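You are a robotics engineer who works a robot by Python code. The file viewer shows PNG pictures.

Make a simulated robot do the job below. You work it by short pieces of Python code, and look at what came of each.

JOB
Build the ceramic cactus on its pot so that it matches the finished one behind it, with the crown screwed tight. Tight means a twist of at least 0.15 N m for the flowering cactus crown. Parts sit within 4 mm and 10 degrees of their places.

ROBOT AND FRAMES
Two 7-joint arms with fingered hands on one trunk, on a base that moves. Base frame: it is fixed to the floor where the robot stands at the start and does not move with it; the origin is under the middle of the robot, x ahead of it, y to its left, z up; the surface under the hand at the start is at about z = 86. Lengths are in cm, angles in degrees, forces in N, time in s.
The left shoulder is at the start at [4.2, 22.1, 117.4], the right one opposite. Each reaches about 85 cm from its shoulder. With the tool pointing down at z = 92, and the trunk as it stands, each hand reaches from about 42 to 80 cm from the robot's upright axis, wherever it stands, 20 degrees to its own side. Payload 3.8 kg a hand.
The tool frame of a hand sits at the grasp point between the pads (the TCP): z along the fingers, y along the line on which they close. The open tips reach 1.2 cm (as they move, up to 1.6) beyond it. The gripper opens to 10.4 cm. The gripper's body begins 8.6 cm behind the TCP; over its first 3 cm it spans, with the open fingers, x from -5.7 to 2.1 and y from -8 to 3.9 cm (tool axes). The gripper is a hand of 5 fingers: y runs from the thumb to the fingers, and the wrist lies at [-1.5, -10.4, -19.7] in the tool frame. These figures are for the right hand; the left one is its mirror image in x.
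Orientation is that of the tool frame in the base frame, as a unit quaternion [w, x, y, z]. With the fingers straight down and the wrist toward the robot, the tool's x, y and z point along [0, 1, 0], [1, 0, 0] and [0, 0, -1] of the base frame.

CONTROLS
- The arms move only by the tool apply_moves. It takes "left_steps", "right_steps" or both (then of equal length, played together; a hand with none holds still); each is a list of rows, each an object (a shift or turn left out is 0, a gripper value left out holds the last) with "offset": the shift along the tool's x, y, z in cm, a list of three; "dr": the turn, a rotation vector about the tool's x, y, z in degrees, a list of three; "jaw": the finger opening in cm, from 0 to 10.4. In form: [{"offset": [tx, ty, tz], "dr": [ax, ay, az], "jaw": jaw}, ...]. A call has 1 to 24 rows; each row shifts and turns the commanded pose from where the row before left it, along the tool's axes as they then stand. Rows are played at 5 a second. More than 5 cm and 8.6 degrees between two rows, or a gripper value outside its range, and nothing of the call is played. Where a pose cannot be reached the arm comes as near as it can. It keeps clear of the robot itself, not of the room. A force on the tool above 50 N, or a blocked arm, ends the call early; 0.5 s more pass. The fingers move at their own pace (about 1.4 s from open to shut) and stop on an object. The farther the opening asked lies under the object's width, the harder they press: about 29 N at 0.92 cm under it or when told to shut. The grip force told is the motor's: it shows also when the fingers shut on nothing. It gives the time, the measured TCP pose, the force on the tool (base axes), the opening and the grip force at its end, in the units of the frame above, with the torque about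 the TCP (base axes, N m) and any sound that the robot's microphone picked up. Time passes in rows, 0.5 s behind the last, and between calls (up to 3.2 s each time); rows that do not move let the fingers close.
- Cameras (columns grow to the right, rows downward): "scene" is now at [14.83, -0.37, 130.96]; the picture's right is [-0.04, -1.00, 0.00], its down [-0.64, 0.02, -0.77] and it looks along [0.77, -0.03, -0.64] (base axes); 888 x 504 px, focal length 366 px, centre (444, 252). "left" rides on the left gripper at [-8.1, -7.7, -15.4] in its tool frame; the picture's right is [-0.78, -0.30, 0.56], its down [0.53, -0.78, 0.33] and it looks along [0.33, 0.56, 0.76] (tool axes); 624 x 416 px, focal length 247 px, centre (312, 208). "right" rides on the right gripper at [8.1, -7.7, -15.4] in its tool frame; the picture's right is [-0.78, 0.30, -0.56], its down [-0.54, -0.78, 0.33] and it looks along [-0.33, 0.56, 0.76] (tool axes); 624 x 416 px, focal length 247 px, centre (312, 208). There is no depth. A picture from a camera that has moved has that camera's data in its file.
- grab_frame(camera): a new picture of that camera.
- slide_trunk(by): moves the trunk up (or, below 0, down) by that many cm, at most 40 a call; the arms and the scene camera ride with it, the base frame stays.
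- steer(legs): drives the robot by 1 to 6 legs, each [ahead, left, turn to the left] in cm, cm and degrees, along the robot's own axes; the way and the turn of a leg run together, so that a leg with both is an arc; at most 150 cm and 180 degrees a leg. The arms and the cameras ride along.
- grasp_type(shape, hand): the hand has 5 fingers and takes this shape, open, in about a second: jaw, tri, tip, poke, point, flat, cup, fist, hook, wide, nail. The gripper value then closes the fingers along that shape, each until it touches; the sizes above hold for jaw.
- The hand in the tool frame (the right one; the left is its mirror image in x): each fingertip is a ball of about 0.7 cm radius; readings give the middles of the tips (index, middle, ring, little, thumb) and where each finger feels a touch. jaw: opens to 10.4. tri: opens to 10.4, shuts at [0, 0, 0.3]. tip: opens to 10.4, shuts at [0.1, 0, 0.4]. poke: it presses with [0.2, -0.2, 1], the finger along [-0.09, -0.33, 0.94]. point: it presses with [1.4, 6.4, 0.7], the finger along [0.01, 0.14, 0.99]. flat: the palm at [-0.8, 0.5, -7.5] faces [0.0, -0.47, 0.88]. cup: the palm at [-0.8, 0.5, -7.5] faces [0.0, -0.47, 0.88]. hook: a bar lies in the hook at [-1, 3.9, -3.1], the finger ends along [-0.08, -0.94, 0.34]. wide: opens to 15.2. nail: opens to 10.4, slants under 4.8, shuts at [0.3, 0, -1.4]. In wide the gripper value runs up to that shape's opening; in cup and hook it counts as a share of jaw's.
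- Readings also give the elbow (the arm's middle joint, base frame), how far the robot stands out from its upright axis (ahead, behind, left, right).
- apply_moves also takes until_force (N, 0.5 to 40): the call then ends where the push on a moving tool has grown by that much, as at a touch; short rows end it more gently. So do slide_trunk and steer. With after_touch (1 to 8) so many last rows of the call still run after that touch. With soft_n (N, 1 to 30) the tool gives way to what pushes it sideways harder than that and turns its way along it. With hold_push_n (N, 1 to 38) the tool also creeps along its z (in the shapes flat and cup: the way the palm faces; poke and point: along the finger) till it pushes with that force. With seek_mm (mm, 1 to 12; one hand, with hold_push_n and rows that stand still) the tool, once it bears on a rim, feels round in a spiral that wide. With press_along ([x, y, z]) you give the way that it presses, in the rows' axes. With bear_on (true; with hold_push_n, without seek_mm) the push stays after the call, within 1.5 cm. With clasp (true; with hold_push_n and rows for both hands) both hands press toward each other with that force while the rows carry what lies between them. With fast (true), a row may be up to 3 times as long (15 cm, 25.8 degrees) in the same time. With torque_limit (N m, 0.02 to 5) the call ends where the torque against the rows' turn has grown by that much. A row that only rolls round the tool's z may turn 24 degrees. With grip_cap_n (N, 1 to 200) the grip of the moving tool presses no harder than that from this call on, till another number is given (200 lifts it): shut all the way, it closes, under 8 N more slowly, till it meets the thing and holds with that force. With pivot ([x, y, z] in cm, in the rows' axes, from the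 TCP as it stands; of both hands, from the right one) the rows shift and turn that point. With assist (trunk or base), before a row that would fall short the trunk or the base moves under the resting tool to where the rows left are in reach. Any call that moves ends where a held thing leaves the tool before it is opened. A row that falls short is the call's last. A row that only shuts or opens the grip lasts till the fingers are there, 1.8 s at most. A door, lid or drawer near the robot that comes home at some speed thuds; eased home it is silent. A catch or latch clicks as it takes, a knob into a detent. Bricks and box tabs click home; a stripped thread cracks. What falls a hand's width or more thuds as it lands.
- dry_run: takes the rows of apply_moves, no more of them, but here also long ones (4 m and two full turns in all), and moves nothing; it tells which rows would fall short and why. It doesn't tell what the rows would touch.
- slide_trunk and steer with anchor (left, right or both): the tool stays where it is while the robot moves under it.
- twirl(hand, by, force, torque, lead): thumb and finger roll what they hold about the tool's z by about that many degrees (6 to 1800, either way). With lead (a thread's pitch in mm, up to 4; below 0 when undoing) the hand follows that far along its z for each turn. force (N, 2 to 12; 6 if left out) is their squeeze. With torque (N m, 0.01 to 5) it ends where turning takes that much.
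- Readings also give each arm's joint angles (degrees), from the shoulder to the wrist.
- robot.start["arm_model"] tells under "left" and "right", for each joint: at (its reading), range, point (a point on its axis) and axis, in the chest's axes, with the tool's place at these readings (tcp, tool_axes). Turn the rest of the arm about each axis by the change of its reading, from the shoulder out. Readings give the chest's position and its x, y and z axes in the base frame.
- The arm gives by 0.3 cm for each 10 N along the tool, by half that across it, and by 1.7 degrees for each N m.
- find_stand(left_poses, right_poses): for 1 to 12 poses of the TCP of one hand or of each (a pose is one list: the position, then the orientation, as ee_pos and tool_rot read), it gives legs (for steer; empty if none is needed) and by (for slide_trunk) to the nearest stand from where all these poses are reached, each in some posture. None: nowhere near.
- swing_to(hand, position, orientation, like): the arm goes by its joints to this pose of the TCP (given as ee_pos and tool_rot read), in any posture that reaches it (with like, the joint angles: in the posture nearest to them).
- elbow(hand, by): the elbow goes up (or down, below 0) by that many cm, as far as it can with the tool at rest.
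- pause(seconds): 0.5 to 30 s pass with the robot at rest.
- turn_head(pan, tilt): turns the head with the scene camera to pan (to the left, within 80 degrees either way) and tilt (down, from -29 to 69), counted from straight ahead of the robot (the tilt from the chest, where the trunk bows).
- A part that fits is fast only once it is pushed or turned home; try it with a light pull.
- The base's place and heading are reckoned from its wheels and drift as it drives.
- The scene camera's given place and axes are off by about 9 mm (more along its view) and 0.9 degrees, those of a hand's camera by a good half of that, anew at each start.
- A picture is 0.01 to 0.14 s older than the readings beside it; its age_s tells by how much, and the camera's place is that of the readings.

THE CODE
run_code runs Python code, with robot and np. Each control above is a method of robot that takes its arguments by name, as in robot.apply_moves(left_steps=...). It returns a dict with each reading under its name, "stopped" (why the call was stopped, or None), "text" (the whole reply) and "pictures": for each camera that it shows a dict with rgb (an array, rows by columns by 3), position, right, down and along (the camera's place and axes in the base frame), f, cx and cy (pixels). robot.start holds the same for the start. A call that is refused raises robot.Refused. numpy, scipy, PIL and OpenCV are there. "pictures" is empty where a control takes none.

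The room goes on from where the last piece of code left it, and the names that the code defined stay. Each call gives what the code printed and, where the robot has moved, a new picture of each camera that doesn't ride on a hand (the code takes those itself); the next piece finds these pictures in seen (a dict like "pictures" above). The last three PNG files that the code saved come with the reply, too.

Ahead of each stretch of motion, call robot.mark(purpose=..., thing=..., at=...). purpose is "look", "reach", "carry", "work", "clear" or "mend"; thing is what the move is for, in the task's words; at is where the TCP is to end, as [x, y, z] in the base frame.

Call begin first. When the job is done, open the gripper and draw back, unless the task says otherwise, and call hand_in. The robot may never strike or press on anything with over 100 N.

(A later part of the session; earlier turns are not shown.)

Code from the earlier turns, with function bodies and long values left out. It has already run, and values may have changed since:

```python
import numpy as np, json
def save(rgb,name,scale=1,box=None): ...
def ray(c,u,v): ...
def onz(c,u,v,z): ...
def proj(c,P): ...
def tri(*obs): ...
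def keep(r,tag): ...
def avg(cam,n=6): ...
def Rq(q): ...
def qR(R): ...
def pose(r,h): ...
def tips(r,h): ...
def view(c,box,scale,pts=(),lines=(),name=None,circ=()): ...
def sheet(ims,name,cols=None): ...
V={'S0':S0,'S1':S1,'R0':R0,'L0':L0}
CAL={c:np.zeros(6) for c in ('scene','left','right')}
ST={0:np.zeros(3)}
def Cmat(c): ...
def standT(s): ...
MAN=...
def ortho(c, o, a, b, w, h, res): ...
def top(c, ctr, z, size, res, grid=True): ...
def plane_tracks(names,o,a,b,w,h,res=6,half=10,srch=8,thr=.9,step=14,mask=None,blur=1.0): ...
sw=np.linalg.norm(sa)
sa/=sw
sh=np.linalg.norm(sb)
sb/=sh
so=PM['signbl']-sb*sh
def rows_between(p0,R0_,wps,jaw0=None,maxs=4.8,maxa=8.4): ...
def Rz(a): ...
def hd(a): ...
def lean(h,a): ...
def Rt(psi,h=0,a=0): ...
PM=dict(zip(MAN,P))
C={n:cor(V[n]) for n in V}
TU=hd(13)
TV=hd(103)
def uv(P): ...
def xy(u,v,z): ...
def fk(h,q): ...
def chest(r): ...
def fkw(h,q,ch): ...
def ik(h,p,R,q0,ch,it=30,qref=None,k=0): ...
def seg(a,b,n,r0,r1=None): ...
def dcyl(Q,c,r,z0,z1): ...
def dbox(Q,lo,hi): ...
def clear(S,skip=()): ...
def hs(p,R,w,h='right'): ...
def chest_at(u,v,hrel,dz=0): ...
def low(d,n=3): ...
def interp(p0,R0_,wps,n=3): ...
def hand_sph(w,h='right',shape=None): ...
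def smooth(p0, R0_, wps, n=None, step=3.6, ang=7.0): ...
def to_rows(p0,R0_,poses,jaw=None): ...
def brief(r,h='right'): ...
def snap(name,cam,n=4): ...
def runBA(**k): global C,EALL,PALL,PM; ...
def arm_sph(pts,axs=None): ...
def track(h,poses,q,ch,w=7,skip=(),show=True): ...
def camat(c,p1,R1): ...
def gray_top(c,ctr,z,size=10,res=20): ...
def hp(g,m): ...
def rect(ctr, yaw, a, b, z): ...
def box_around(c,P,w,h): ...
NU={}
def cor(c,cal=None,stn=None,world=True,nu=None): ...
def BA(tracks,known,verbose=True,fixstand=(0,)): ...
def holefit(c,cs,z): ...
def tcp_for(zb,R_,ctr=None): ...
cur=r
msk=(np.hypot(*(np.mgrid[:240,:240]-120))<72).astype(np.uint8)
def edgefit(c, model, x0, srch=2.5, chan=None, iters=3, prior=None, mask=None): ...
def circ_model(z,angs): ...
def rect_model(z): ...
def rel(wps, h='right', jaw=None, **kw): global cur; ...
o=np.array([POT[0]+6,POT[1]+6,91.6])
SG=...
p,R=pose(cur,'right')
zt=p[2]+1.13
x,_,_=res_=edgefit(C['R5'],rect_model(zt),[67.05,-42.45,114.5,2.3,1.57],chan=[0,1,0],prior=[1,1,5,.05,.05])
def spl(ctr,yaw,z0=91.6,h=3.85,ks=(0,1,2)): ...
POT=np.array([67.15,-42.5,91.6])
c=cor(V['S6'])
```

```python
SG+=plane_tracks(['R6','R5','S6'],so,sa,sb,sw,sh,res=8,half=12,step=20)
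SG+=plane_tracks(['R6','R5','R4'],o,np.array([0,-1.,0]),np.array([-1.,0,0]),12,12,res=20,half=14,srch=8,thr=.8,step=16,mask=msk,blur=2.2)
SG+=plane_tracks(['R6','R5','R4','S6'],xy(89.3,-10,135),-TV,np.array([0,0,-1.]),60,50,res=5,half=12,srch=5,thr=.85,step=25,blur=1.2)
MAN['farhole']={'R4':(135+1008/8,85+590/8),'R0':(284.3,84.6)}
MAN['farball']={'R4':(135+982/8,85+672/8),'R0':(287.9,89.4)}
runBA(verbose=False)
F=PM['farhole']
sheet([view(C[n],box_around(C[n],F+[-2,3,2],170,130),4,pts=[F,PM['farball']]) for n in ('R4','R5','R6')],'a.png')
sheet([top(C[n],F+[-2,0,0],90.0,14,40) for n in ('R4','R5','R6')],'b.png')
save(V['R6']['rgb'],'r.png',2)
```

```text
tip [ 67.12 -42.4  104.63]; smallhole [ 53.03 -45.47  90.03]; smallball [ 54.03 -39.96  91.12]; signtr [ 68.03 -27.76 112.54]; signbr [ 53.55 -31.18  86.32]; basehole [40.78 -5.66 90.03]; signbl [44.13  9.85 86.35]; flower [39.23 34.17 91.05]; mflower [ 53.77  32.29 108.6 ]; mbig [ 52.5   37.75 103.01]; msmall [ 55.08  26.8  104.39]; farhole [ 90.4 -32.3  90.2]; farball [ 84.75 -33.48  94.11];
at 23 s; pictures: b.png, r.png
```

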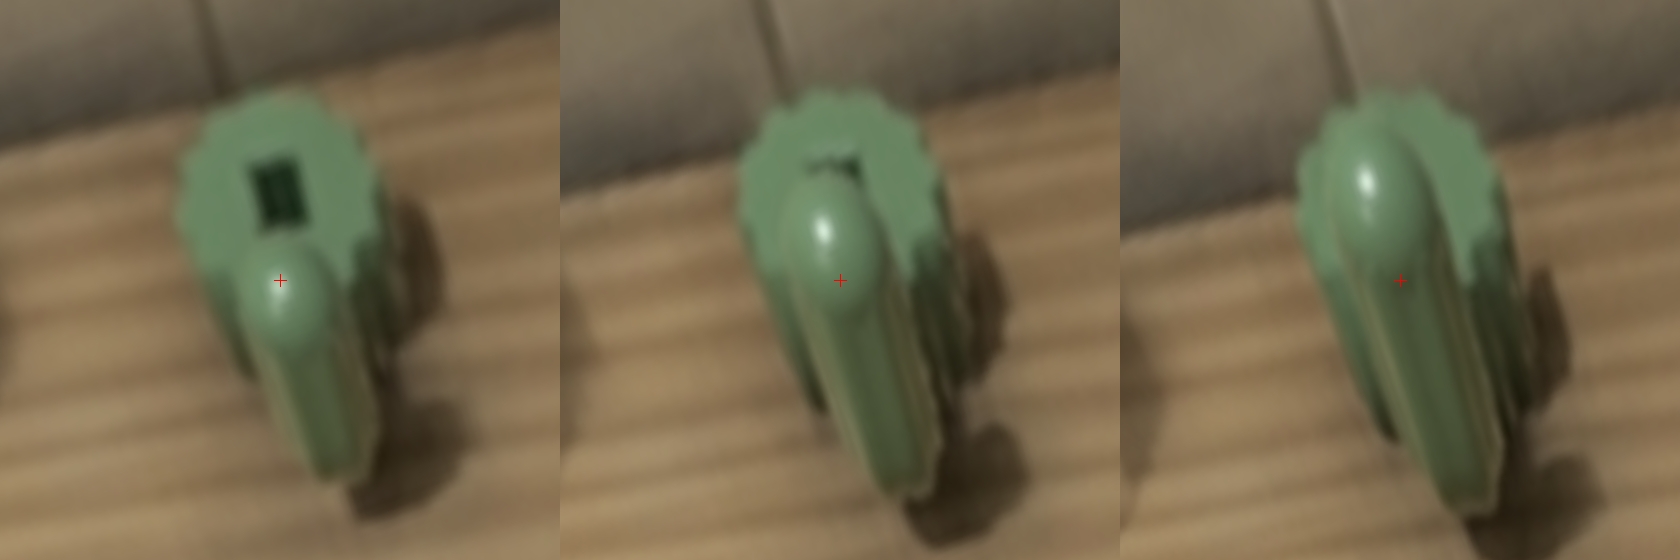

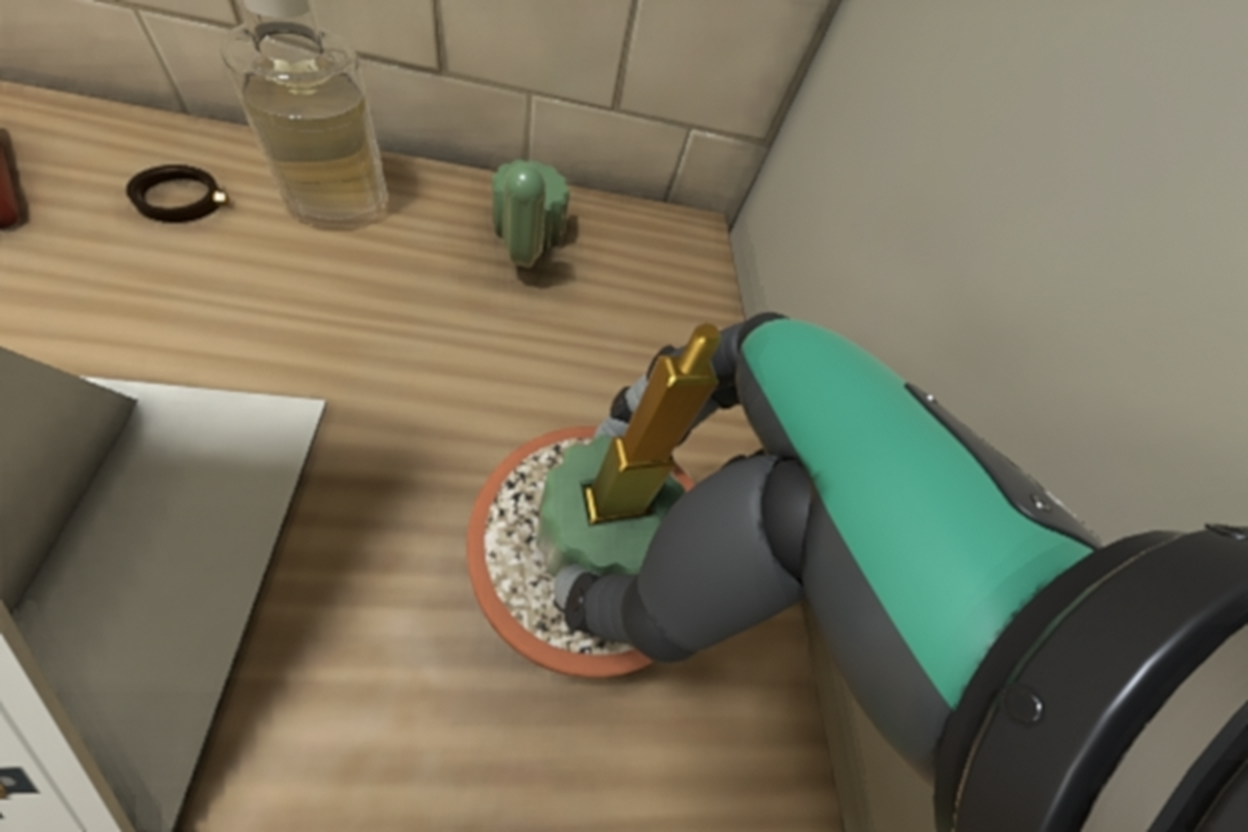

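```python
bb=onz(C['R6'],335/2,196/2,86.3); print('bottle base',bb,uv(bb),onz(C['R4'],376/2,326/2,86.3),'edge',onz(C['R6'],388/2,200/2,86.6))
o_,d_=ray(C['R4'],337/2,208/2); t_=((bb-o_)[:2]@d_[:2])/(d_[:2]@d_[:2]); print('cap',o_+t_*d_)
def onu(c,a,b,u0):
    o_,d_=ray(c,a,b); return uv(o_+d_*(u0-o_@TU)/(d_@TU))
print('wall corner',onu(C['R6'],768/2,145/2,89.3),onu(C['R4'],760/2,157/2,89.3),onu(C['S4'],392,60,89.3))
print('sign foot plate',uv(onz(C['R6'],326/2,400/2,86.6)),'strut',uv(onz(C['R6'],137/2,400/2,86.6)))
BOT=bb; STACK=[95.6]
def clear(S,skip=()):
    Q=uv(S[:,:3]);r=S[:,3];o={}
    o['rwall']=Q[:,1]+70.6; o['bwall']=89.1-Q[:,0]
    o['rail']=dbox(Q,[-60,-71,111.4],[29.8,-63,113.4])
    a=np.array([14.7,0,26.3]);La=np.linalg.norm(a);a/=La;n=np.array([a[2],0,-a[0]]);D=Q-np.array([45.2,0,86.3])
    o['sign']=dbox(np.c_[D@a,Q[:,1],D@n],[0,-42.6,0],[La,-.3,1])
    o['table']=dbox(Q,[31.4,-69,82.5],[87,31,86.3])
    o['spindle']=dcyl(S,POT,.7,86,104.7);o['pot']=dcyl(S,POT,5.4,86,92.2)
    o['small']=np.minimum(dcyl(S,[53.05,-45.5],2.7,86,90),dcyl(S,[54.05,-40.],1.1,86,92.2))
    o['tap']=np.minimum(dcyl(S,[40.3,18.2],4.8,86,101.3),dbox(Q,[38,-1,86],[49,18,92]))
    o['model']=np.minimum(dcyl(S,[53.8,32.3],3,86,109),dcyl(S,[53.8,32.3],7.2,86,105.5))
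    o['bottle']=dcyl(S,BOT,3.5,86,102)
    return {k:round(float((v-r).min()),1) for k,v in o.items() if k not in skip}
FAR=np.array([90.55,-32.3,88.9]);FA=192
def basemove(u,v,hrel): return Rz(13+hrel+.2),xy(u,v,0)
p,R=pose(cur,'right');q0=cur['right_joint angles'];CH=chest(cur)
for (u,v,hrel) in ((15,-19,8),(15,-17,10)):
    print('=====',u,v,hrel)
    Rb,tb=basemove(u,v,hrel); CHc=(Rb@CH[0]+tb,Rb@CH[1])
    RF=Rt(72); hov=FAR+[-6,-2.5,20.5]
    pA=Rb.T@(hov-tb); RA=Rb.T@RF; print('pre-position',pA,uv(pA))
    qs=track('right',interp(p,R,[(p+[0,0,8],R),(p+[-2,1,13],Rt(10,-90,10)),(pA,RA)],1),q0,CH,7.2)
    qs=track('right',interp(hov,RF,[(hov,RF),(FAR+[-1,0,10],RF),(FAR,RF)],1),qs[-1],CHc,7.2)
    _,_,pts,axs=fkw('right',qs[-1],CHc); print(clear(arm_sph(pts,axs)),clear(hs(FAR,RF,7.2)))
    _,_,pts,axs=fkw('left',cur['left_joint angles'],CHc); pl_,Rl_=pose(cur,'left'); print('left',low(clear(arm_sph(pts,axs))),low(clear(hs(Rb@pl_+tb,Rb@Rl_,10.4,'left'))))
```

```text
bottle base [ 87.37 -19.23  86.3 ] [ 80.8  -38.39  86.3 ] [ 87.5 -19.3  86.3] edge [ 88.31 -22.6   86.6 ]
cap [ 87.38 -19.25  99.24]
wall corner [ 89.3  -70.17  91.75] [ 89.3  -70.39 104.32] [ 89.3  -70.65 122.56]
sign foot plate [ 64.03 -42.5   86.6 ] strut [ 62.99 -34.27  86.6 ]
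===== 15 -19 8
pre-position [ 54.11 -42.08 109.4 ] [ 43.26 -53.17 109.4 ]
[ 67.35 -42.36 102.45] q [ 72.  41. -21.  48.  63. -75.   0.] err 0.0 elb [ 16. -45. 111.] [('spindle', 2.6), ('rwall', 4.5)] [('rwall', 2.5), ('rail', 5.4)]
[ 65.35 -41.36 107.45] q [ 77.  43. -25.  54.  63. -84. -13.] err 0.0 elb [ 16. -46. 113.] [('spindle', 2.4), ('rwall', 6.9)] [('rwall', 4.8), ('rail', 8.7)]
[ 54.11 -42.08 109.4 ] q [  69.   54.  -18.   69.   83. -102.  -45.] err 0.0 elb [ 11. -49. 112.] [('rwall', 5.4), ('spindle', 9.6)] [('rwall', 3.3), ('rail', 7.3)]
[ 84.55 -34.8  109.4 ] q [  69.   54.  -18.   69.   83. -102.  -45.] err 0.0 elb [ 43. -61. 112.] [('rwall', 3.5), ('bwall', 7.7)] [('rwall', 1.6), ('rail', 6.2)]
[ 89.55 -32.3   98.9 ] q [ 66.  46. -22.  56.  77. -91. -56.] err 0.0 elb [ 45. -57. 109.] [('bwall', 2.2), ('bottle', 4.2)] [('rwall', 2.9), ('spindle', 4.0)]
[ 90.55 -32.3   88.9 ] q [ 60.  42. -23.  47.  77. -82. -65.] err 0.0 elb [ 44. -56. 106.] [('bwall', 1.3), ('table', 1.5)] [('spindle', -0.7), ('rwall', 2.7)]
{'rwall': 2.7, 'bwall': 8.4, 'rail': 9.4, 'sign': 9.2, 'table': 12.9, 'spindle': -0.7, 'pot': 8.4, 'small': 7.1, 'tap': 43.3, 'model': 58.3, 'bottle': 15.6} {'rwall': 4.6, 'bwall': 1.3, 'rail': 38.3, 'sign': 13.5, 'table': 1.5, 'spindle': 10.3, 'pot': 12.6, 'small': 25.3, 'tap': 56.0, 'model': 62.2, 'bottle': 4.5}
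left [('tap', 22.1), ('model', 27.4), ('table', 28.7)] [('model', 8.1), ('tap', 19.1), ('sign', 27.7)]
===== 15 -17 10
pre-position [ 52.25 -45.91 109.4 ] [ 40.59 -56.48 109.4 ]
[ 67.35 -42.36 102.45] q [ 72.  41. -21.  48.  63. -75.   0.] err 0.0 elb [ 16. -45. 111.] [('spindle', 2.6), ('rwall', 4.5)] [('rwall', 2.5), ('rail', 5.4)]
[ 65.35 -41.36 107.45] q [ 77.  43. -25.  54.  63. -84. -13.] err 0.0 elb [ 16. -46. 113.] [('spindle', 2.4), ('rwall', 6.9)] [('rwall', 4.8), ('rail', 8.7)]
[ 52.25 -45.91 109.4 ] q [  67.   58.  -16.   68.   84. -103.  -48.] err 0.0 elb [  9. -50. 112.] [('rwall', 2.3), ('rail', 6.4)] [('rwall', 0.3), ('rail', 6.0)]
[ 84.55 -34.8  109.4 ] q [  67.   58.  -16.   68.   84. -103.  -48.] err 0.0 elb [ 43. -59. 112.] [('rwall', 3.5), ('bwall', 7.7)] [('rwall', 1.6), ('rail', 6.5)]
[ 89.55 -32.3   98.9 ] q [ 65.  50. -20.  55.  79. -92. -58.] err 0.0 elb [ 45. -56. 109.] [('bwall', 2.2), ('bottle', 4.2)] [('rwall', 2.9), ('spindle', 4.0)]
[ 90.55 -32.3   88.9 ] q [ 59.  46. -21.  46.  78. -83. -68.] err 0.0 elb [ 45. -55. 107.] [('bwall', 1.3), ('table', 1.5)] [('spindle', -0.7), ('rwall', 2.8)]
{'rwall': 2.8, 'bwall': 8.3, 'rail': 10.8, 'sign': 8.1, 'table': 13.2, 'spindle': -0.7, 'pot': 8.7, 'small': 7.3, 'tap': 41.3, 'model': 56.0, 'bottle': 15.6} {'rwall': 4.6, 'bwall': 1.3, 'rail': 38.3, 'sign': 13.5, 'table': 1.5, 'spindle': 10.3, 'pot': 12.6, 'small': 25.3, 'tap': 56.0, 'model': 62.2, 'bottle': 4.5}
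left [('tap', 22.5), ('model', 28.8), ('table', 29.1)] [('model', 10.7), ('tap', 21.2), ('table', 28.6)]
at 23 s; pictures: none, as the robot has not moved
```

```python
print('base front',[onz(C['R1'],a/2,b/2,z) for a,b in ((500,814),(590,808)) for z in (15,35)],[onz(C['L1'],a/2,b/2,z) for a,b in ((1145,785),(1240,730)) for z in (15,35)])
def swivel(h,q,ch,dzel):
    # raise the elbow by dzel with the tool at rest
    p,R,pts,_=fkw(h,q,ch); z1=pts[3][2]+dzel; q=np.array(q,float)
    for i in range(40):
        p1,R1,pts,axs=fkw(h,q,ch); J=np.r_[np.cross(axs,p1-pts).T,20*axs.T]; n=np.linalg.svd(J)[2][-1]
        g=np.cross(axs[:3],pts[3]-pts[:3])[:,2]@n[:3]; e=z1-pts[3][2]
        if abs(e)<.05 or abs(g)<.5: break
        q=q+n*np.clip(np.degrees(e/g),-5,5); q,_=ik(h,p,R,q,ch,5)
    return q
res_=[]
for psi,lh,la in ((72,0,0),(72,103,6),(65,103,6),(65,140,8)):
  RF=Rt(psi,lh,la)
  for (u,v,hrel) in ((15,-19,8),(15,-22,12),(15,-17,15)):
    for dz in (0,8,13):
        Rb,tb=basemove(u,v,hrel); CHc=(Rb@CH[0]+tb+[0,0,dz],Rb@CH[1])
        q,err=ik('right',FAR,RF,[60,42,-23,47,77,-82,-65],CHc,60)
        if err>.1: continue
        best=None
        for de in (0,3,6,9,12,15):
            q2=swivel('right',q,CHc,de); _,_,pts,axs=fkw('right',q2,CHc); cl=clear(arm_sph(pts,axs)); m=min(cl['spindle'],cl['sign'],cl['rwall']+1)
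            if de==0: c0=cl['spindle']
            if best is None or m>best[0]+.2: best=(m,de,q2.round(0),uv(pts[3]).round(0),low(cl))
        print((psi,lh,la),(u,v,hrel,dz),'nat',c0,best[1:])
  print('hand',low(clear(hs(FAR,RF,7.2))),'ball',round(min(dcyl(hs(FAR,RF,7.2),FAR+5.9*hd(FA),1.2,86,95)-hs(FAR,RF,7.2)[:,3]),1))
```

```text
base front [array([22.6 , -4.21, 15.  ]), array([25.01, -3.79, 35.  ]), array([ 22.13, -17.76,  15.  ]), array([ 24.65, -14.51,  35.  ])] [array([ 9.81, 25.55, 15.  ]), array([14.11, 26.8 , 35.  ]), array([12.96, 11.23, 15.  ]), array([16.72, 14.94, 35.  ])]
(72, 0, 0) (15, -19, 8, 0) nat -0.7 (9, array([  92.,   54., -102.,   47.,  134.,  -61.,  -71.]), array([ 45., -59., 115.]), [('rwall', 2.8), ('spindle', 5.2), ('bwall', 8.1)])
(72, 0, 0) (15, -19, 8, 8) nat 3.2 (3, array([ 68.,  45., -61.,  35., 108., -65., -76.]), array([ 45., -56., 116.]), [('rwall', 2.9), ('spindle', 5.1), ('bwall', 7.9)])
(72, 0, 0) (15, -22, 12, 0) nat 0.2 (9, array([ 84.,  62., -86.,  58., 121., -60., -62.]), array([ 44., -63., 114.]), [('rwall', 2.5), ('rail', 5.3), ('spindle', 5.6)])
(72, 0, 0) (15, -22, 12, 8) nat 2.3 (12, array([  94.,   53., -125.,   50.,  157.,  -48.,  -82.]), array([ 47., -60., 123.]), [('rwall', 3.0), ('bwall', 7.6), ('spindle', 9.6)])
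(72, 0, 0) (15, -22, 12, 13) nat 4.7 (0, array([ 50.,  39., -21.,  39.,  79., -69., -75.]), array([ 45., -56., 115.]), [('rwall', 2.9), ('spindle', 4.7), ('bwall', 7.9)])
(72, 0, 0) (15, -17, 15, 0) nat -0.9 (9, array([ 88.,  68., -95.,  53., 131., -62., -72.]), array([ 45., -59., 115.]), [('rwall', 2.8), ('spindle', 5.0), ('bwall', 8.1)])
(72, 0, 0) (15, -17, 15, 8) nat 2.7 (12, array([  93.,   58., -128.,   43.,  163.,  -54.,  -89.]), array([ 48., -55., 123.]), [('rwall', 3.2), ('bwall', 7.2), ('spindle', 9.0)])
(72, 0, 0) (15, -17, 15, 13) nat 5.8 (6, array([  78.,   52., -113.,   30.,  162.,  -57.,  -94.]), array([ 48., -53., 123.]), [('rwall', 3.3), ('bwall', 7.0), ('spindle', 9.2)])
hand [('bwall', 1.3), ('table', 1.5), ('bottle', 4.5)] ball 2.5
(72, 103, 6) (15, -19, 8, 0) nat -0.7 (12, array([ 103.,   52., -121.,   52.,  140.,  -55.,  -70.]), array([ 45., -59., 118.]), [('rwall', 4.7), ('spindle', 7.0), ('bwall', 8.2)])
(72, 103, 6) (15, -19, 8, 8) nat 3.1 (12, array([  97.,   44., -136.,   42.,  163.,  -49.,  -84.]), array([ 47., -56., 124.]), [('rwall', 5.0), ('bwall', 7.5), ('spindle', 9.6)])
(72, 103, 6) (15, -19, 8, 13) nat 6.3 (0, array([ 59.,  34., -26.,  29.,  73., -68., -78.]), array([ 46., -52., 117.]), [('rwall', 4.9), ('spindle', 6.3), ('bwall', 7.7)])
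(72, 103, 6) (15, -22, 12, 0) nat -0.2 (9, array([ 84.,  62., -85.,  62., 112., -60., -56.]), array([ 45., -63., 114.]), [('rwall', 2.5), ('rail', 5.4), ('spindle', 5.6)])
(72, 103, 6) (15, -22, 12, 8) nat 2.5 (15, array([ 104.,   50., -142.,   54.,  163.,  -42.,  -81.]), array([ 48., -59., 126.]), [('rwall', 4.7), ('bwall', 7.6), ('spindle', 11.0)])
(72, 103, 6) (15, -22, 12, 13) nat 4.8 (12, array([  92.,   47., -133.,   46.,  163.,  -42.,  -85.]), array([ 49., -58., 127.]), [('rwall', 5.0), ('bwall', 7.4), ('spindle', 11.4)])
(72, 103, 6) (15, -17, 15, 0) nat -0.7 (12, array([ 106.,   66., -122.,   58.,  136.,  -56.,  -70.]), array([ 45., -58., 118.]), [('rwall', 4.7), ('spindle', 7.0), ('bwall', 8.1)])
(72, 103, 6) (15, -17, 15, 8) nat 2.9 (12, array([  99.,   59., -132.,   50.,  156.,  -48.,  -84.]), array([ 48., -56., 124.]), [('rwall', 5.0), ('bwall', 7.5), ('spindle', 9.9)])
(72, 103, 6) (15, -17, 15, 13) nat 5.5 (9, array([  85.,   55., -122.,   40.,  158.,  -49.,  -89.]), array([ 48., -54., 125.]), [('rwall', 5.1), ('bwall', 7.3), ('spindle', 10.5)])
hand [('table', 1.1), ('bwall', 1.3), ('bottle', 4.1)] ball 2.1
(65, 103, 6) (15, -19, 8, 0) nat -1.1 (15, array([ 112.,   52., -135.,   58.,  146.,  -46.,  -64.]), array([ 45., -59., 120.]), [('rwall', 5.1), ('spindle', 7.7), ('rail', 9.1)])
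(65, 103, 6) (15, -19, 8, 8) nat 2.5 (9, array([ 83.,  52., -99.,  50., 125., -48., -63.]), array([ 45., -59., 120.]), [('rwall', 5.3), ('spindle', 7.6), ('bwall', 9.3)])
(65, 103, 6) (15, -19, 8, 13) nat 5.0 (12, array([  89.,   43., -131.,   40.,  163.,  -42.,  -81.]), array([ 47., -55., 126.]), [('rwall', 5.6), ('bwall', 8.5), ('spindle', 10.3)])
(65, 103, 6) (15, -22, 12, 0) nat -0.1 (6, array([ 66.,  62., -58.,  67.,  95., -62., -45.]), array([ 43., -64., 111.]), [('rwall', 1.3), ('spindle', 3.8), ('rail', 4.4)])
(65, 103, 6) (15, -22, 12, 8) nat 2.3 (15, array([ 103.,   54., -135.,   60.,  150.,  -37.,  -68.]), array([ 47., -61., 125.]), [('rwall', 3.3), ('bwall', 9.1), ('spindle', 10.5)])
(65, 103, 6) (15, -22, 12, 13) nat 4.3 (15, array([  95.,   49., -137.,   52.,  163.,  -34.,  -78.]), array([ 48., -59., 128.]), [('rwall', 5.2), ('bwall', 8.6), ('spindle', 11.4)])
(65, 103, 6) (15, -17, 15, 0) nat -0.8 (12, array([ 105.,   70., -118.,   64.,  128.,  -51.,  -59.]), array([ 44., -60., 118.]), [('rwall', 5.2), ('spindle', 6.4), ('rail', 8.8)])
(65, 103, 6) (15, -17, 15, 8) nat 2.6 (12, array([  95.,   64., -122.,   56.,  142.,  -43.,  -71.]), array([ 46., -58., 124.]), [('rwall', 5.4), ('bwall', 9.0), ('spindle', 9.2)])
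(65, 103, 6) (15, -17, 15, 13) nat 4.8 (12, array([  92.,   56., -133.,   48.,  163.,  -40.,  -84.]), array([ 48., -55., 127.]), [('rwall', 5.7), ('bwall', 8.4), ('spindle', 10.9)])
hand [('table', 1.1), ('bwall', 1.3), ('bottle', 4.5)] ball 1.5
(65, 140, 8) (15, -19, 8, 0) nat -0.7 (12, array([  96.,   61., -105.,   65.,  120.,  -47.,  -56.]), array([ 42., -62., 117.]), [('rwall', 3.4), ('spindle', 5.4), ('rail', 5.7)])
(65, 140, 8) (15, -19, 8, 8) nat 1.7 (15, array([ 102.,   50., -137.,   57.,  159.,  -34.,  -78.]), array([ 45., -58., 125.]), [('rwall', 5.6), ('spindle', 9.2), ('bwall', 10.4)])
(65, 140, 8) (15, -19, 8, 13) nat 3.6 (12, array([  90.,   48., -128.,   49.,  160.,  -34.,  -83.]), array([ 46., -57., 126.]), [('rwall', 5.7), ('spindle', 9.5), ('bwall', 10.2)])
(65, 140, 8) (15, -22, 12, 0) nat 0.6 (3, array([ 50.,  60., -34.,  73.,  83., -64., -45.]), array([ 42., -64., 107.]), [('rwall', 0.6), ('spindle', 2.1), ('rail', 3.9)])
(65, 140, 8) (15, -22, 12, 8) nat 2.1 (3, array([ 45.,  55., -37.,  66.,  84., -56., -51.]), array([ 42., -62., 113.]), [('rwall', 1.9), ('spindle', 3.8), ('rail', 4.8)])
(65, 140, 8) (15, -22, 12, 13) nat 3.5 (15, array([  97.,   52., -137.,   59.,  163.,  -27.,  -82.]), array([ 47., -60., 128.]), [('rwall', 3.9), ('bwall', 10.3), ('spindle', 10.6)])
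(65, 140, 8) (15, -17, 15, 0) nat -0.3 (15, array([ 123.,   69., -143.,   70.,  139.,  -41.,  -65.]), array([ 43., -60., 121.]), [('rwall', 4.6), ('spindle', 7.1), ('rail', 8.3)])
(65, 140, 8) (15, -17, 15, 8) nat 2.1 (15, array([ 108.,   63., -142.,   62.,  158.,  -34.,  -81.]), array([ 46., -58., 126.]), [('rwall', 5.7), ('spindle', 9.4), ('bwall', 10.3)])
(65, 140, 8) (15, -17, 15, 13) nat 3.7 (12, array([  88.,   62., -122.,   55.,  153.,  -34.,  -83.]), array([ 46., -57., 126.]), [('rwall', 5.7), ('spindle', 9.6), ('bwall', 10.2)])
hand [('table', 1.2), ('bwall', 1.7), ('bottle', 4.4)] ball 1.1
at 23 s; pictures: none, as the robot has not moved
```

```python
robot.mark(purpose='clear',thing='bottom cactus segment',at=[67.3,-42.4,107.5])
r=keep(robot.apply_moves(right_steps=[{'jaw':7.2}]),'open1'); cur=r; print(r['right_width'],r['right_fingertips'],r['right_force'])
if r['right_width']>6.5:
    r=keep(robot.slide_trunk(by=13),'trunk'); cur=r; brief(r); print(r['left_ee_pos'])
    snap('R7','right');snap('S7','scene'); save(V['R7']['rgb'],'r.png',2)
```

```text
7.26 [[0.86, 4.37, 0.36], [-0.93, 4.27, 0.38], [-2.47, -0.69, -5.58], [-3.66, -0.83, -6.29], [0.03, -4.37, 0.27]] [0.4, 0.1, -0.5]
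stopped: None | t 26.9
{'ee_pos': [67.21, -42.42, 107.1], 'tool_rot': [-0.135, 0.727, 0.656, 0.15], 'force': [1.0, 0.7, 0.3], 'torque': [-0.01, -0.01, 0.01], 'width': 7.26, 'grasp_force': 0.0, 'shape': 'tri', 'fingertips': [[0.86, 4.37, 0.36], [-0.93, 4.27, 0.38], [-2.56, -0.66, -5.48], [-3.58, -0.88, -6.16], [0.03, -4.37, 0.27]], 'joint angles': [68.7, 29.9, -6.6, 26.7, 49.0, -66.9, -15.0], 'elbow': [26.38, -36.48, 124.01]}
{'trunk travel left (down, up)': [-38.0, 7.6], 'robot x, y, heading': [-0.0, 0.01, -0.2], 'stands out': [74.3, 31.6, 57.5, 56.3], 'chest position': [-2.48, 0.09, 130.89], 'chest axes': [[0.9998, 0.0, -0.0177], [0.0, 1.0, 0.0], [0.0177, 0.0, 0.9998]], 'head pan, tilt': [-33.0, 27.0]}
[42.94, 40.97, 128.78]
at 27 s; pictures: scene, r.png
```

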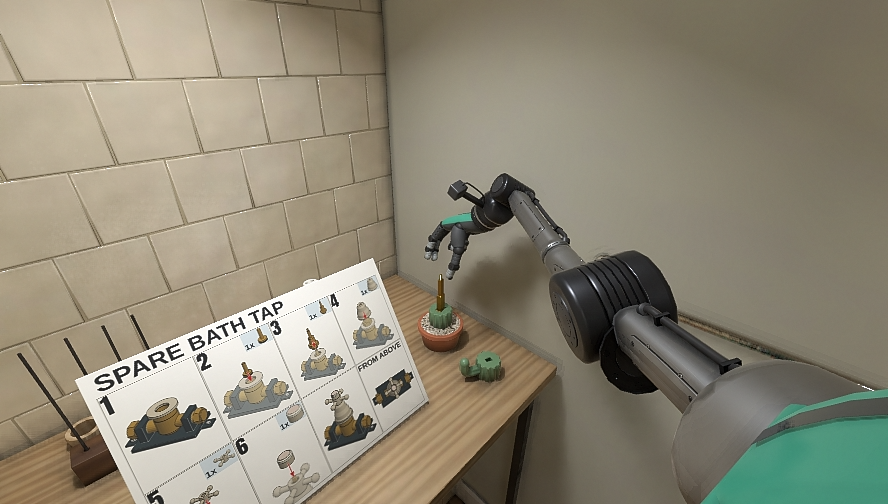

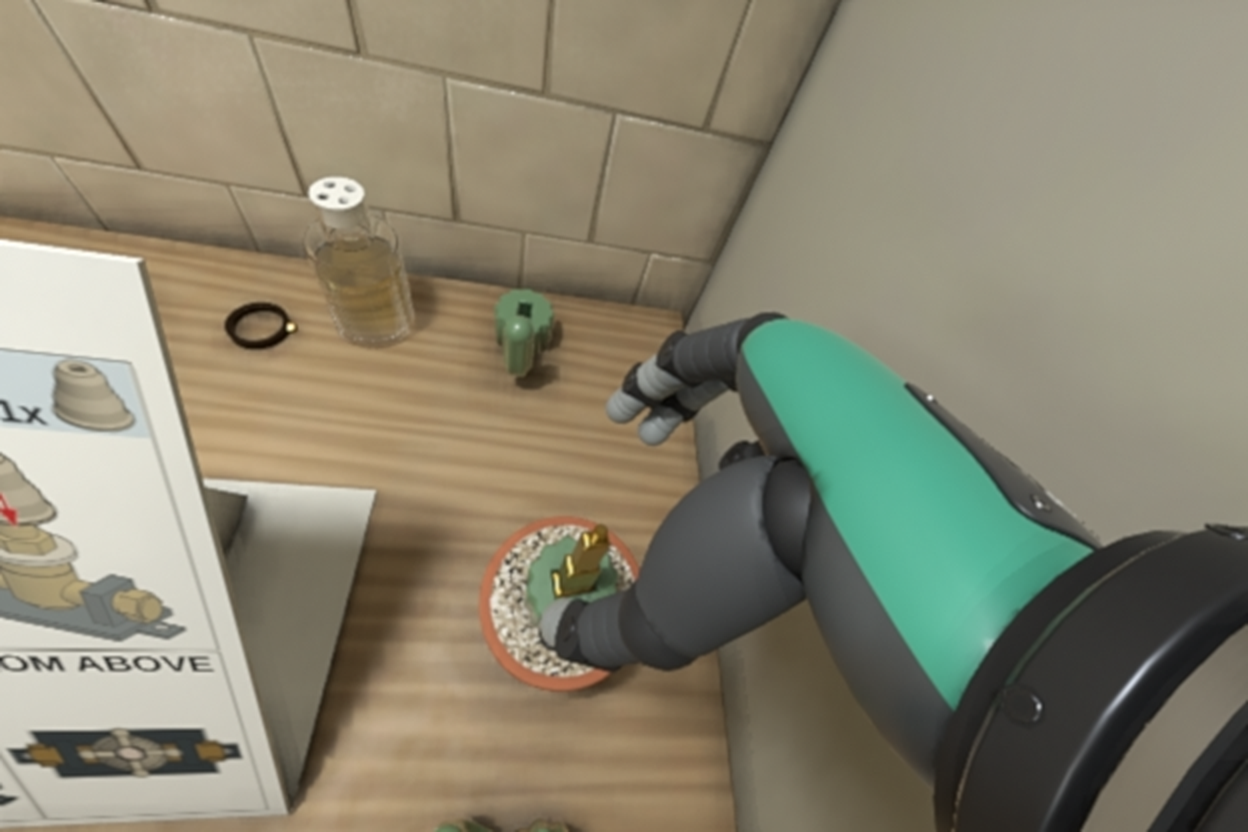

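```python
p,R=pose(cur,'right');q0=cur['right_joint angles'];CH=chest(cur)
RF=Rt(72,103,6)
def arc(t,th,s):
    # pose at share s of a constant twist that ends at translation t (2d), turn th (deg)
    a=np.radians(th); Vm=lambda a:np.array([[np.sin(a),-(1-np.cos(a))],[1-np.cos(a),np.sin(a)]])/a
    w=np.linalg.solve(Vm(a),t[:2]); return Rz(th*s),np.r_[Vm(a*s)@w*s,0],w
u,v,hrel=14.5,-22,17
Rb,tb=basemove(u,v,hrel); CHc=(Rb@CH[0]+tb,Rb@CH[1])
hov=xy(77,-50,108.5); pA=Rb.T@(hov-tb); RA=Rb.T@RF; print('pre',pA,uv(pA),'tb',tb)
path=smooth(p,R,[(p+[-2,1,1.6],Rt(3,-90,17)),(pA,RA)])
qs=track('right',path,q0,CH,7.2); qA=qs[-1]
for s in (.25,.5,.75,1):
    Rs_,ts_,w=arc(tb,13.2+hrel,s); ch=(Rs_@CH[0]+ts_,Rs_@CH[1]); p1,R1,pts,axs=fkw('right',qA,ch)
    pl_,Rl_,ptl,axl=fkw('left',cur['left_joint angles'],ch)
    print(s,uv(ts_),uv(p1),low(clear(hs(p1,R1,7.2))),low(clear(arm_sph(pts,axs))),'left',low(clear(hs(pl_,Rl_,10.4,'left')),1))
print('twist',w)
qs=track('right',interp(hov,RF,[(FAR+[-1,0,10],RF),(FAR,RF)],2),qA,CHc,7.2)
print(robot.dry_run(right_steps=to_rows(p,R,path+[(Rb.T@(FAR+[-1,0,10]-tb),RA),(Rb.T@(FAR-tb),RA)]))['text'])
```

```text
pre [ 51.43 -45.23 108.5 ] [ 39.93 -55.64 108.5 ] tb [ 19.08 -18.17   0.  ]
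[ 66.77 -42.08 107.61] q [ 67.  31.  -7.  31.  49. -69. -15.] err 0.0 elb [ 17. -41. 123.] [('spindle', 3.2), ('rwall', 4.8)] [('rwall', 3.3), ('rail', 11.3)]
[ 65.81 -41.52 108.52] q [ 63.  32.  -7.  39.  50. -73. -16.] err 0.0 elb [ 16. -42. 122.] [('spindle', 3.2), ('rwall', 5.6)] [('rwall', 3.9), ('rail', 11.8)]
[ 64.37 -41.43 108.7 ] q [ 60.  33.  -7.  45.  51. -76. -20.] err 0.0 elb [ 15. -42. 121.] [('spindle', 2.8), ('rwall', 6.0)] [('rwall', 4.2), ('rail', 11.7)]
[ 62.75 -41.52 108.7 ] q [ 58.  34.  -7.  50.  53. -79. -24.] err 0.0 elb [ 14. -43. 120.] [('spindle', 2.7), ('rwall', 6.1)] [('rwall', 4.3), ('rail', 11.4)]
[ 60.96 -41.74 108.69] q [ 54.  36.  -7.  55.  55. -82. -28.] err 0.0 elb [ 13. -43. 119.] [('spindle', 3.0), ('rwall', 6.3)] [('rwall', 4.4), ('rail', 11.3)]
[ 59.   -42.14 108.67] q [ 51.  38.  -6.  60.  57. -85. -32.] err 0.0 elb [ 12. -44. 118.] [('spindle', 4.0), ('rwall', 6.4)] [('rwall', 4.5), ('rail', 11.1)]
[ 56.85 -42.77 108.64] q [ 48.  41.  -5.  65.  59. -88. -37.] err 0.0 elb [ 10. -44. 118.] [('spindle', 5.7), ('rwall', 6.5)] [('rwall', 4.5), ('rail', 10.9)]
[ 54.51 -43.69 108.59] q [ 44.  44.  -4.  70.  62. -90. -42.] err 0.0 elb [  8. -45. 117.] [('rwall', 6.4), ('spindle', 7.8)] [('rwall', 4.4), ('rail', 10.7)]
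[ 52.49 -44.66 108.53] q [ 40.  46.  -2.  74.  64. -92. -46.] err 0.0 elb [  6. -46. 117.] [('rwall', 6.1), ('rail', 7.9)] [('rwall', 4.1), ('rail', 10.5)]
[ 51.43 -45.23 108.5 ] q [ 38.  48.  -1.  75.  65. -93. -48.] err 0.0 elb [  6. -46. 117.] [('rwall', 6.0), ('rail', 6.9)] [('rwall', 3.9), ('rail', 10.4)]
0.25 [ 2.5  -6.17  0.  ] [ 49.4  -56.08 108.5 ] [('spindle', 3.3), ('rwall', 4.6), ('sign', 10.2)] [('rwall', 2.5), ('rail', 6.5), ('spindle', 23.9)] left [('model', 20.5)]
0.5 [  5.79 -11.96   0.  ] [ 58.84 -55.28 108.5 ] [('spindle', 3.3), ('rwall', 4.6), ('sign', 7.3)] [('rwall', 2.4), ('rail', 3.2), ('spindle', 20.3)] left [('model', 21.1)]
0.75 [  9.81 -17.27   0.  ] [ 68.09 -53.24 108.5 ] [('rwall', 5.9), ('spindle', 8.9), ('sign', 10.1)] [('rail', 1.7), ('rwall', 3.8), ('spindle', 16.4)] left [('model', 21.8)]
1 [ 14.5 -22.    0. ] [ 77.  -50.  108.5] [('bwall', 5.2), ('bottle', 6.5), ('rwall', 8.5)] [('rwall', 4.2), ('rail', 8.1), ('spindle', 10.9)] left [('model', 22.6)]
twist [ 13.84 -22.78]
[ 87.91 -31.85 103.7 ] q [ 38.  45.  -3.  68.  64. -88. -54.] err 0.0 elb [ 43. -58. 116.] [('bwall', 3.7), ('bottle', 4.3)] [('rwall', 5.0), ('rail', 8.3)]
[ 89.55 -32.3   98.9 ] q [ 39.  43.  -4.  58.  62. -82. -61.] err 0.0 elb [ 43. -57. 116.] [('bwall', 2.2), ('bottle', 3.8)] [('rwall', 4.9), ('spindle', 9.0)]
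[ 90.05 -32.3   93.9 ] q [ 40.  40.  -6.  49.  62. -77. -67.] err 0.0 elb [ 44. -55. 115.] [('bwall', 1.8), ('bottle', 3.9)] [('rwall', 4.8), ('spindle', 6.8)]
[ 90.55 -32.3   88.9 ] q [ 44.  36.  -7.  36.  61. -70. -75.] err 0.0 elb [ 45. -53. 116.] [('table', 1.1), ('bwall', 1.3)] [('rwall', 4.8), ('spindle', 5.2)]
every row is in reach
right fingertips at the last pose, as now bent (base frame): [[57.3, -44.8, 88.2], [58.5, -46.1, 88.3], [56.0, -50.0, 94.7], [56.6, -50.9, 95.5], [51.4, -51.2, 89.2]]
at 27 s; pictures: scene
```

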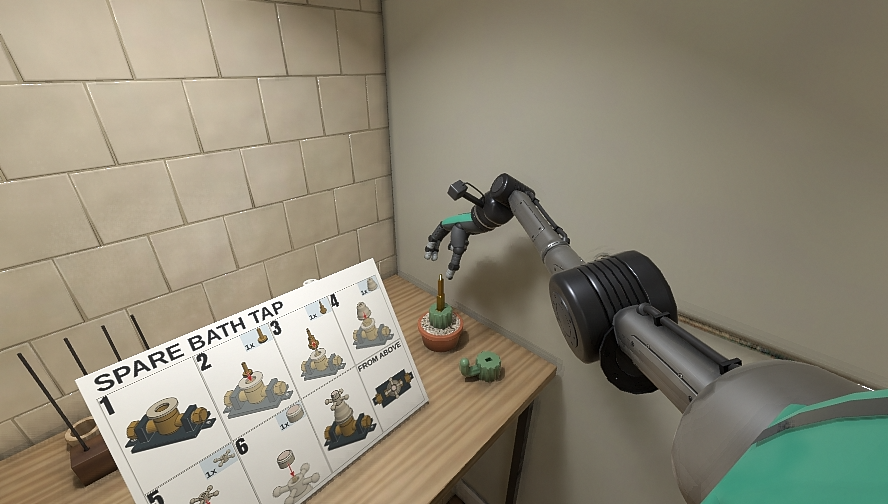

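```python
u,v,hrel=14.5,-20,17
Rb,tb=basemove(u,v,hrel); CHc=(Rb@CH[0]+tb,Rb@CH[1])
hov=xy(78,-47.5,109); pA=Rb.T@(hov-tb); RA=Rb.T@RF; print('pre',pA,uv(pA),'tb',tb)
path=smooth(p,R,[(p+[-2,1,1.6],Rt(3,-90,17)),(pA,RA)])
qs=track('right',path,q0,CH,7.2,show=False); qA=qs[-1]
def simarc(qA,CH,tb,th,w_=7.2,ss=(0,.25,.4,.5,.62,.75,.87,1)):
  for s in ss:
    Rs_,ts_,w=arc(tb,th,s+1e-6); ch=(Rs_@CH[0]+ts_,Rs_@CH[1]); p1,R1,pts,axs=fkw('right',qA,ch)
    print(s,uv(ts_),uv(p1),low(clear(hs(p1,R1,w_))),low(clear(arm_sph(pts,axs))))
  print('twist',w)
simarc(qA,CH,tb,13.2+hrel)
qs=track('right',interp(hov,RF,[(FAR+[-1,0,10],RF),(FAR,RF)],2),qA,CHc,7.2)
```

```text
pre [ 52.53 -45.05 109.  ] [ 41.05 -55.71 109.  ] tb [ 18.63 -16.23   0.  ]
0 [ 0. -0.  0.] [ 41.05 -55.71 109.  ] [('rwall', 5.9), ('rail', 7.7), ('spindle', 10.0)] [('rwall', 3.9), ('rail', 10.8), ('spindle', 29.3)]
0.25 [ 2.6  -5.68  0.  ] [ 50.61 -55.51 109.  ] [('spindle', 3.5), ('rwall', 5.2), ('sign', 9.3)] [('rwall', 3.1), ('rail', 7.4), ('spindle', 23.6)]
0.4 [ 4.51 -8.9   0.  ] [ 56.31 -54.79 109.  ] [('spindle', 4.2), ('rwall', 5.4), ('sign', 7.0)] [('rwall', 3.3), ('rail', 5.5), ('spindle', 21.5)]
0.5 [  5.92 -10.96   0.  ] [ 60.07 -54.05 109.  ] [('spindle', 3.7), ('rwall', 5.8), ('sign', 6.4)] [('rwall', 3.7), ('rail', 4.6), ('spindle', 20.2)]
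0.62 [  7.76 -13.33   0.  ] [ 64.52 -52.92 109.  ] [('spindle', 5.9), ('rwall', 6.6), ('sign', 7.6)] [('rail', 3.7), ('rwall', 4.5), ('spindle', 18.3)]
0.75 [  9.91 -15.76   0.  ] [ 69.25 -51.37 109.  ] [('rwall', 7.8), ('sign', 10.3), ('spindle', 10.3)] [('rail', 3.5), ('rwall', 5.7), ('spindle', 16.4)]
0.87 [ 12.05 -17.87   0.  ] [ 73.51 -49.66 109.  ] [('bottle', 7.7), ('bwall', 8.7), ('rwall', 9.2)] [('rail', 5.9), ('rwall', 7.1), ('spindle', 14.6)]
1 [ 14.5 -20.    0. ] [ 78.  -47.5 109. ] [('bwall', 4.2), ('bottle', 5.7), ('rwall', 11.0)] [('rwall', 6.9), ('rail', 10.0), ('bwall', 10.6)]
twist [ 13.92 -20.76]
[ 88.12 -30.52 103.95] q [ 39.  46.  -3.  65.  64. -88. -55.] err 0.0 elb [ 43. -56. 117.] [('bottle', 3.1), ('bwall', 3.2)] [('rwall', 6.9), ('rail', 9.5)]
[ 89.55 -32.3   98.9 ] q [ 40.  44.  -4.  55.  63. -82. -64.] err 0.0 elb [ 43. -55. 116.] [('bwall', 2.2), ('bottle', 3.8)] [('rwall', 4.9), ('bwall', 9.4)]
[ 90.05 -32.3   93.9 ] q [ 42.  41.  -5.  46.  62. -77. -70.] err 0.0 elb [ 44. -54. 116.] [('bwall', 1.8), ('bottle', 3.9)] [('rwall', 4.8), ('spindle', 7.2)]
[ 90.55 -32.3   88.9 ] q [ 47.  37.  -7.  30.  61. -70. -79.] err 0.0 elb [ 46. -52. 117.] [('table', 1.1), ('bwall', 1.3)] [('rwall', 4.9), ('spindle', 6.0)]
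at 27 s; pictures: none, as the robot has not moved
```

```python
robot.mark(purpose='reach',thing='middle cactus segment with the big arm',at=[float(a) for a in FAR])
r=keep(robot.apply_moves(right_steps=to_rows(p,R,path)),'pre2'); cur=r; brief(r)
qA=cur['right_joint angles'];CH=chest(cur)
_,_,pts,axs=fkw('right',qA,CH); print('elbow',uv(pts[3]))
snap('R8','right')
worst=min(min(clear(arm_sph(*fkw('right',qA,(a@CH[0]+b,a@CH[1]))[2:])).values()) for a,b,_ in [arc(tb,30.2,s) for s in np.linspace(.01,1,12)]); print('worst',worst)
if r['stopped'] is None and worst>2.3:
    r=keep(robot.steer(legs=[[6.96,-10.38,15.1]]),'steer1'); cur=r; brief(r); print(arc(tb,30.2,.5)[1])
```

```text
stopped: None | t 29.5
{'ee_pos': [52.61, -45.2, 109.29], 'tool_rot': [0.007, 0.409, 0.911, -0.054], 'force': [-0.6, 0.1, -0.5], 'torque': [-0.03, -0.04, 0.05], 'width': 7.27, 'grasp_force': 0.0, 'shape': 'tri', 'fingertips': [[0.86, 4.37, 0.36], [-0.93, 4.27, 0.38], [-2.56, -0.66, -5.48], [-3.58, -0.88, -6.16], [0.03, -4.37, 0.27]], 'joint angles': [42.0, 46.3, -3.0, 72.7, 63.5, -93.5, -48.1], 'elbow': [17.05, -43.16, 117.3], "joints allow a turn about the tool's z of": [190.0, -50.0]}
{'trunk travel left (down, up)': [-38.0, 7.6], 'robot x, y, heading': [-0.0, 0.01, -0.2], 'stands out': [59.2, 31.6, 57.5, 56.2], 'chest position': [-2.52, 0.09, 130.88], 'chest axes': [[0.9999, 0.0, -0.0173], [0.0, 1.0, 0.0], [0.0173, 0.0, 0.9999]], 'head pan, tilt': [-33.0, 27.0]}
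elbow [  6.88 -45.74 117.47]
worst 3.2
stopped: None | t 31.4
{'ee_pos': [70.74, -39.36, 109.38], 'tool_rot': [0.013, 0.285, 0.957, -0.052], 'force': [0.8, 0.4, 0.8], 'torque': [0.01, -0.03, -0.03], 'width': 7.27, 'grasp_force': 0.0, 'shape': 'tri', 'fingertips': [[0.86, 4.37, 0.36], [-0.93, 4.27, 0.38], [-2.56, -0.66, -5.48], [-3.58, -0.88, -6.16], [0.03, -4.37, 0.27]], 'joint angles': [42.0, 46.3, -3.0, 72.7, 63.5, -93.6, -48.0], 'elbow': [35.96, -46.35, 117.24]}
{'trunk travel left (down, up)': [-37.9, 7.7], 'robot x, y, heading': [8.43, -9.61, 15.0], 'stands out': [59.2, 38.0, 57.6, 56.2], 'chest position': [5.83, -9.99, 130.92], 'chest axes': [[0.9657, 0.259, -0.017], [-0.259, 0.9659, -0.0006], [0.0163, 0.005, 0.9999]], 'head pan, tilt': [-33.0, 27.0]}
[ 8.24 -9.35  0.  ]
at 31 s; pictures: scene
```

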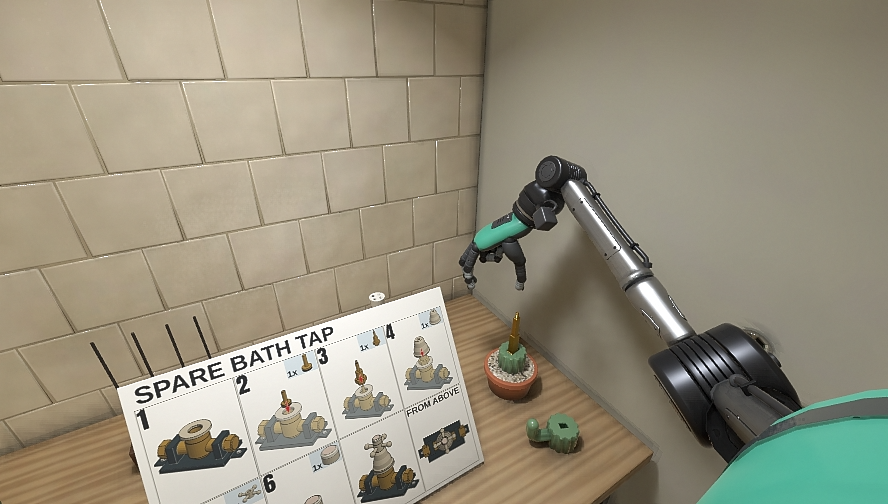

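```python
def backwall(names,thr=.85): return plane_tracks(names,xy(89.3,5,140),-TV,np.array([0,0,-1.]),75,53,res=5,half=12,srch=7,thr=thr,step=25,blur=1.2)
def sign(names,step=24,srch=10): return plane_tracks(names,so,sa,sb,sw,sh,res=8,half=12,step=step,srch=srch)
SG+=sign(['S7','R7','R8','S1'],30)+backwall(['S7','R7','R4'])
STAND=1; ST[1]=np.zeros(3)
snap('S9','scene');snap('R9','right')
t1=sign(['S9','R9','S7','R7']); t2=backwall(['S9','R9','S7','R7']); print(len(t1),len(t2)); SG+=t1+t2
import time; t0=time.time(); runBA(verbose=False); print(ST,CAL,time.time()-t0)
save(V['R9']['rgb'],'r.png',2)
```

```text
34 27
tip [ 67.13 -42.4  104.63]; smallhole [ 53.03 -45.47  90.04]; smallball [ 54.04 -39.96  91.12]; signtr [ 68.04 -27.76 112.55]; signbr [ 53.56 -31.18  86.32]; basehole [40.79 -5.65 90.04]; signbl [44.14  9.87 86.36]; flower [39.23 34.19 91.07]; mflower [ 53.77  32.3  108.62]; mbig [ 52.5   37.76 103.03]; msmall [ 55.08  26.82 104.41]; farhole [ 90.4  -32.3   90.21]; farball [ 84.75 -33.48  94.12]; 
{0: array([0., 0., 0.]), 1: array([ 0.34, -0.15,  0.02])} {'scene': array([ 0.03, -0.24, -0.08,  0.11,  0.42,  0.91]), 'left': array([-0.1 ,  0.29, -0.46,  0.36,  0.19, -0.34]), 'right': array([-0.1 ,  0.06, -0.51,  0.44,  0.06,  0.18])} 3.188112497329712
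at 31 s; pictures: r.png
```

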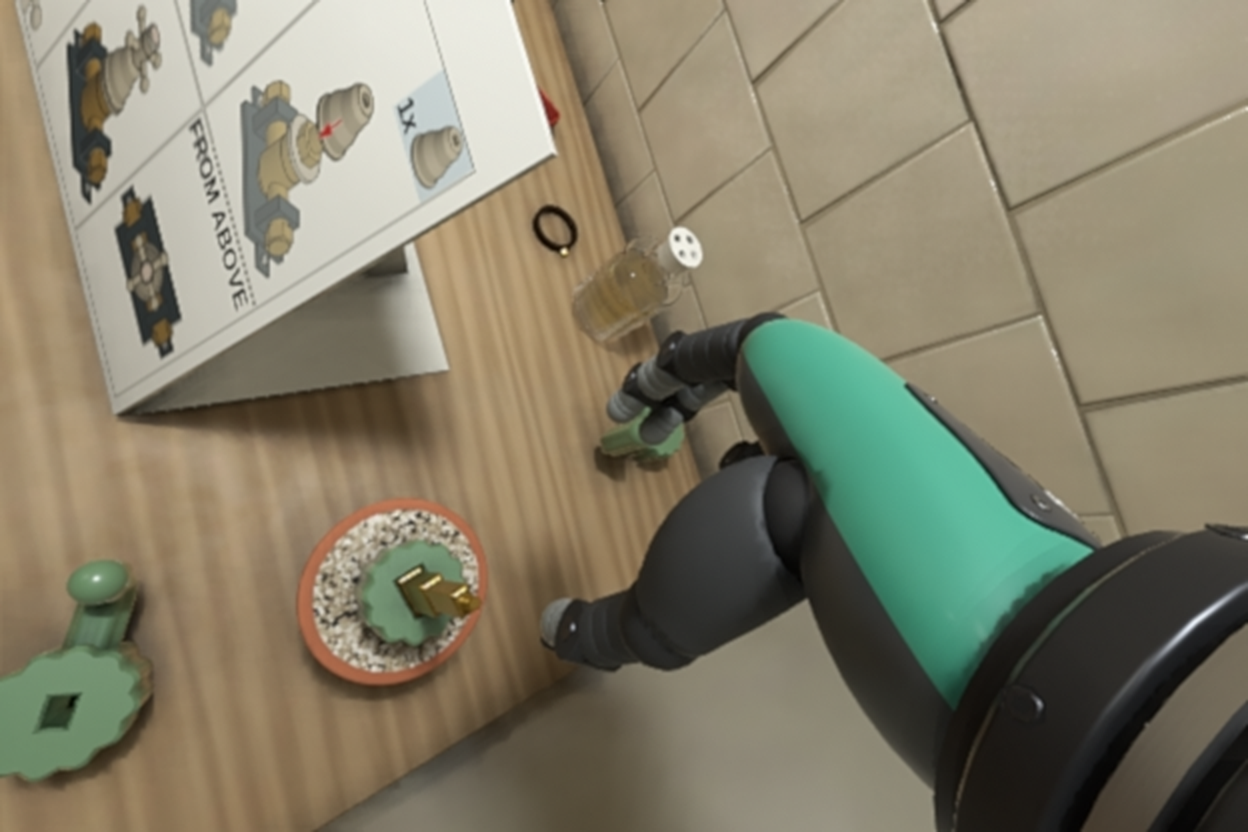

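```python
r=keep(robot.steer(legs=[[6.4,-9.7,15.1]]),'steer2'); cur=r; brief(r)
STAND=2; ST[2]=ST[1]*2
snap('S10','scene');snap('R10','right')
t1=sign(['S10','R10','S9','R7']); t2=backwall(['S10','R10','S9','R9','R7']); print(len(t1),len(t2)); SG+=t1+t2
runBA(verbose=False); print(ST)
save(V['R10']['rgb'],'r.png',2)
sheet([top(C[n],FAR+[-2,0,0],90.0,14,50) for n in ('R10','R4')],'b.png')
```

```text
stopped: None | t 33.3
{'ee_pos': [85.93, -28.36, 109.41], 'tool_rot': [0.019, 0.159, 0.986, -0.05], 'force': [0.1, 0.5, 0.3], 'torque': [0.0, 0.0, -0.01], 'width': 7.27, 'grasp_force': 0.1, 'shape': 'tri', 'fingertips': [[0.86, 4.37, 0.36], [-0.93, 4.27, 0.38], [-2.56, -0.66, -5.48], [-3.58, -0.88, -6.16], [0.03, -4.37, 0.27]], 'joint angles': [42.0, 46.3, -3.0, 72.7, 63.5, -93.6, -48.0], 'elbow': [54.31, -44.47, 117.15]}
{'trunk travel left (down, up)': [-37.9, 7.7], 'robot x, y, heading': [17.8, -15.36, 30.2], 'stands out': [59.2, 38.4, 57.6, 56.2], 'chest position': [15.58, -17.07, 130.97], 'chest axes': [[0.8641, 0.503, -0.017], [-0.5031, 0.8642, -0.0005], [0.0144, 0.009, 0.9999]], 'head pan, tilt': [-33.0, 27.0]}
24 29
tip [ 67.13 -42.39 104.63]; smallhole [ 53.04 -45.45  90.03]; smallball [ 54.04 -39.94  91.12]; signtr [ 68.04 -27.75 112.55]; signbr [ 53.56 -31.15  86.31]; basehole [40.79 -5.63 90.04]; signbl [44.14  9.89 86.37]; flower [39.23 34.2  91.1 ]; mflower [ 53.76  32.31 108.65]; mbig [ 52.49  37.77 103.07]; msmall [ 55.08  26.83 104.44]; farhole [ 90.41 -32.28  90.21]; farball [ 84.76 -33.46  94.12]; 
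{0: array([0., 0., 0.]), 1: array([ 0.33, -0.18,  0.03]), 2: array([ 0.35, -0.11, -0.06])}
at 33 s; pictures: scene, r.png, b.png
```

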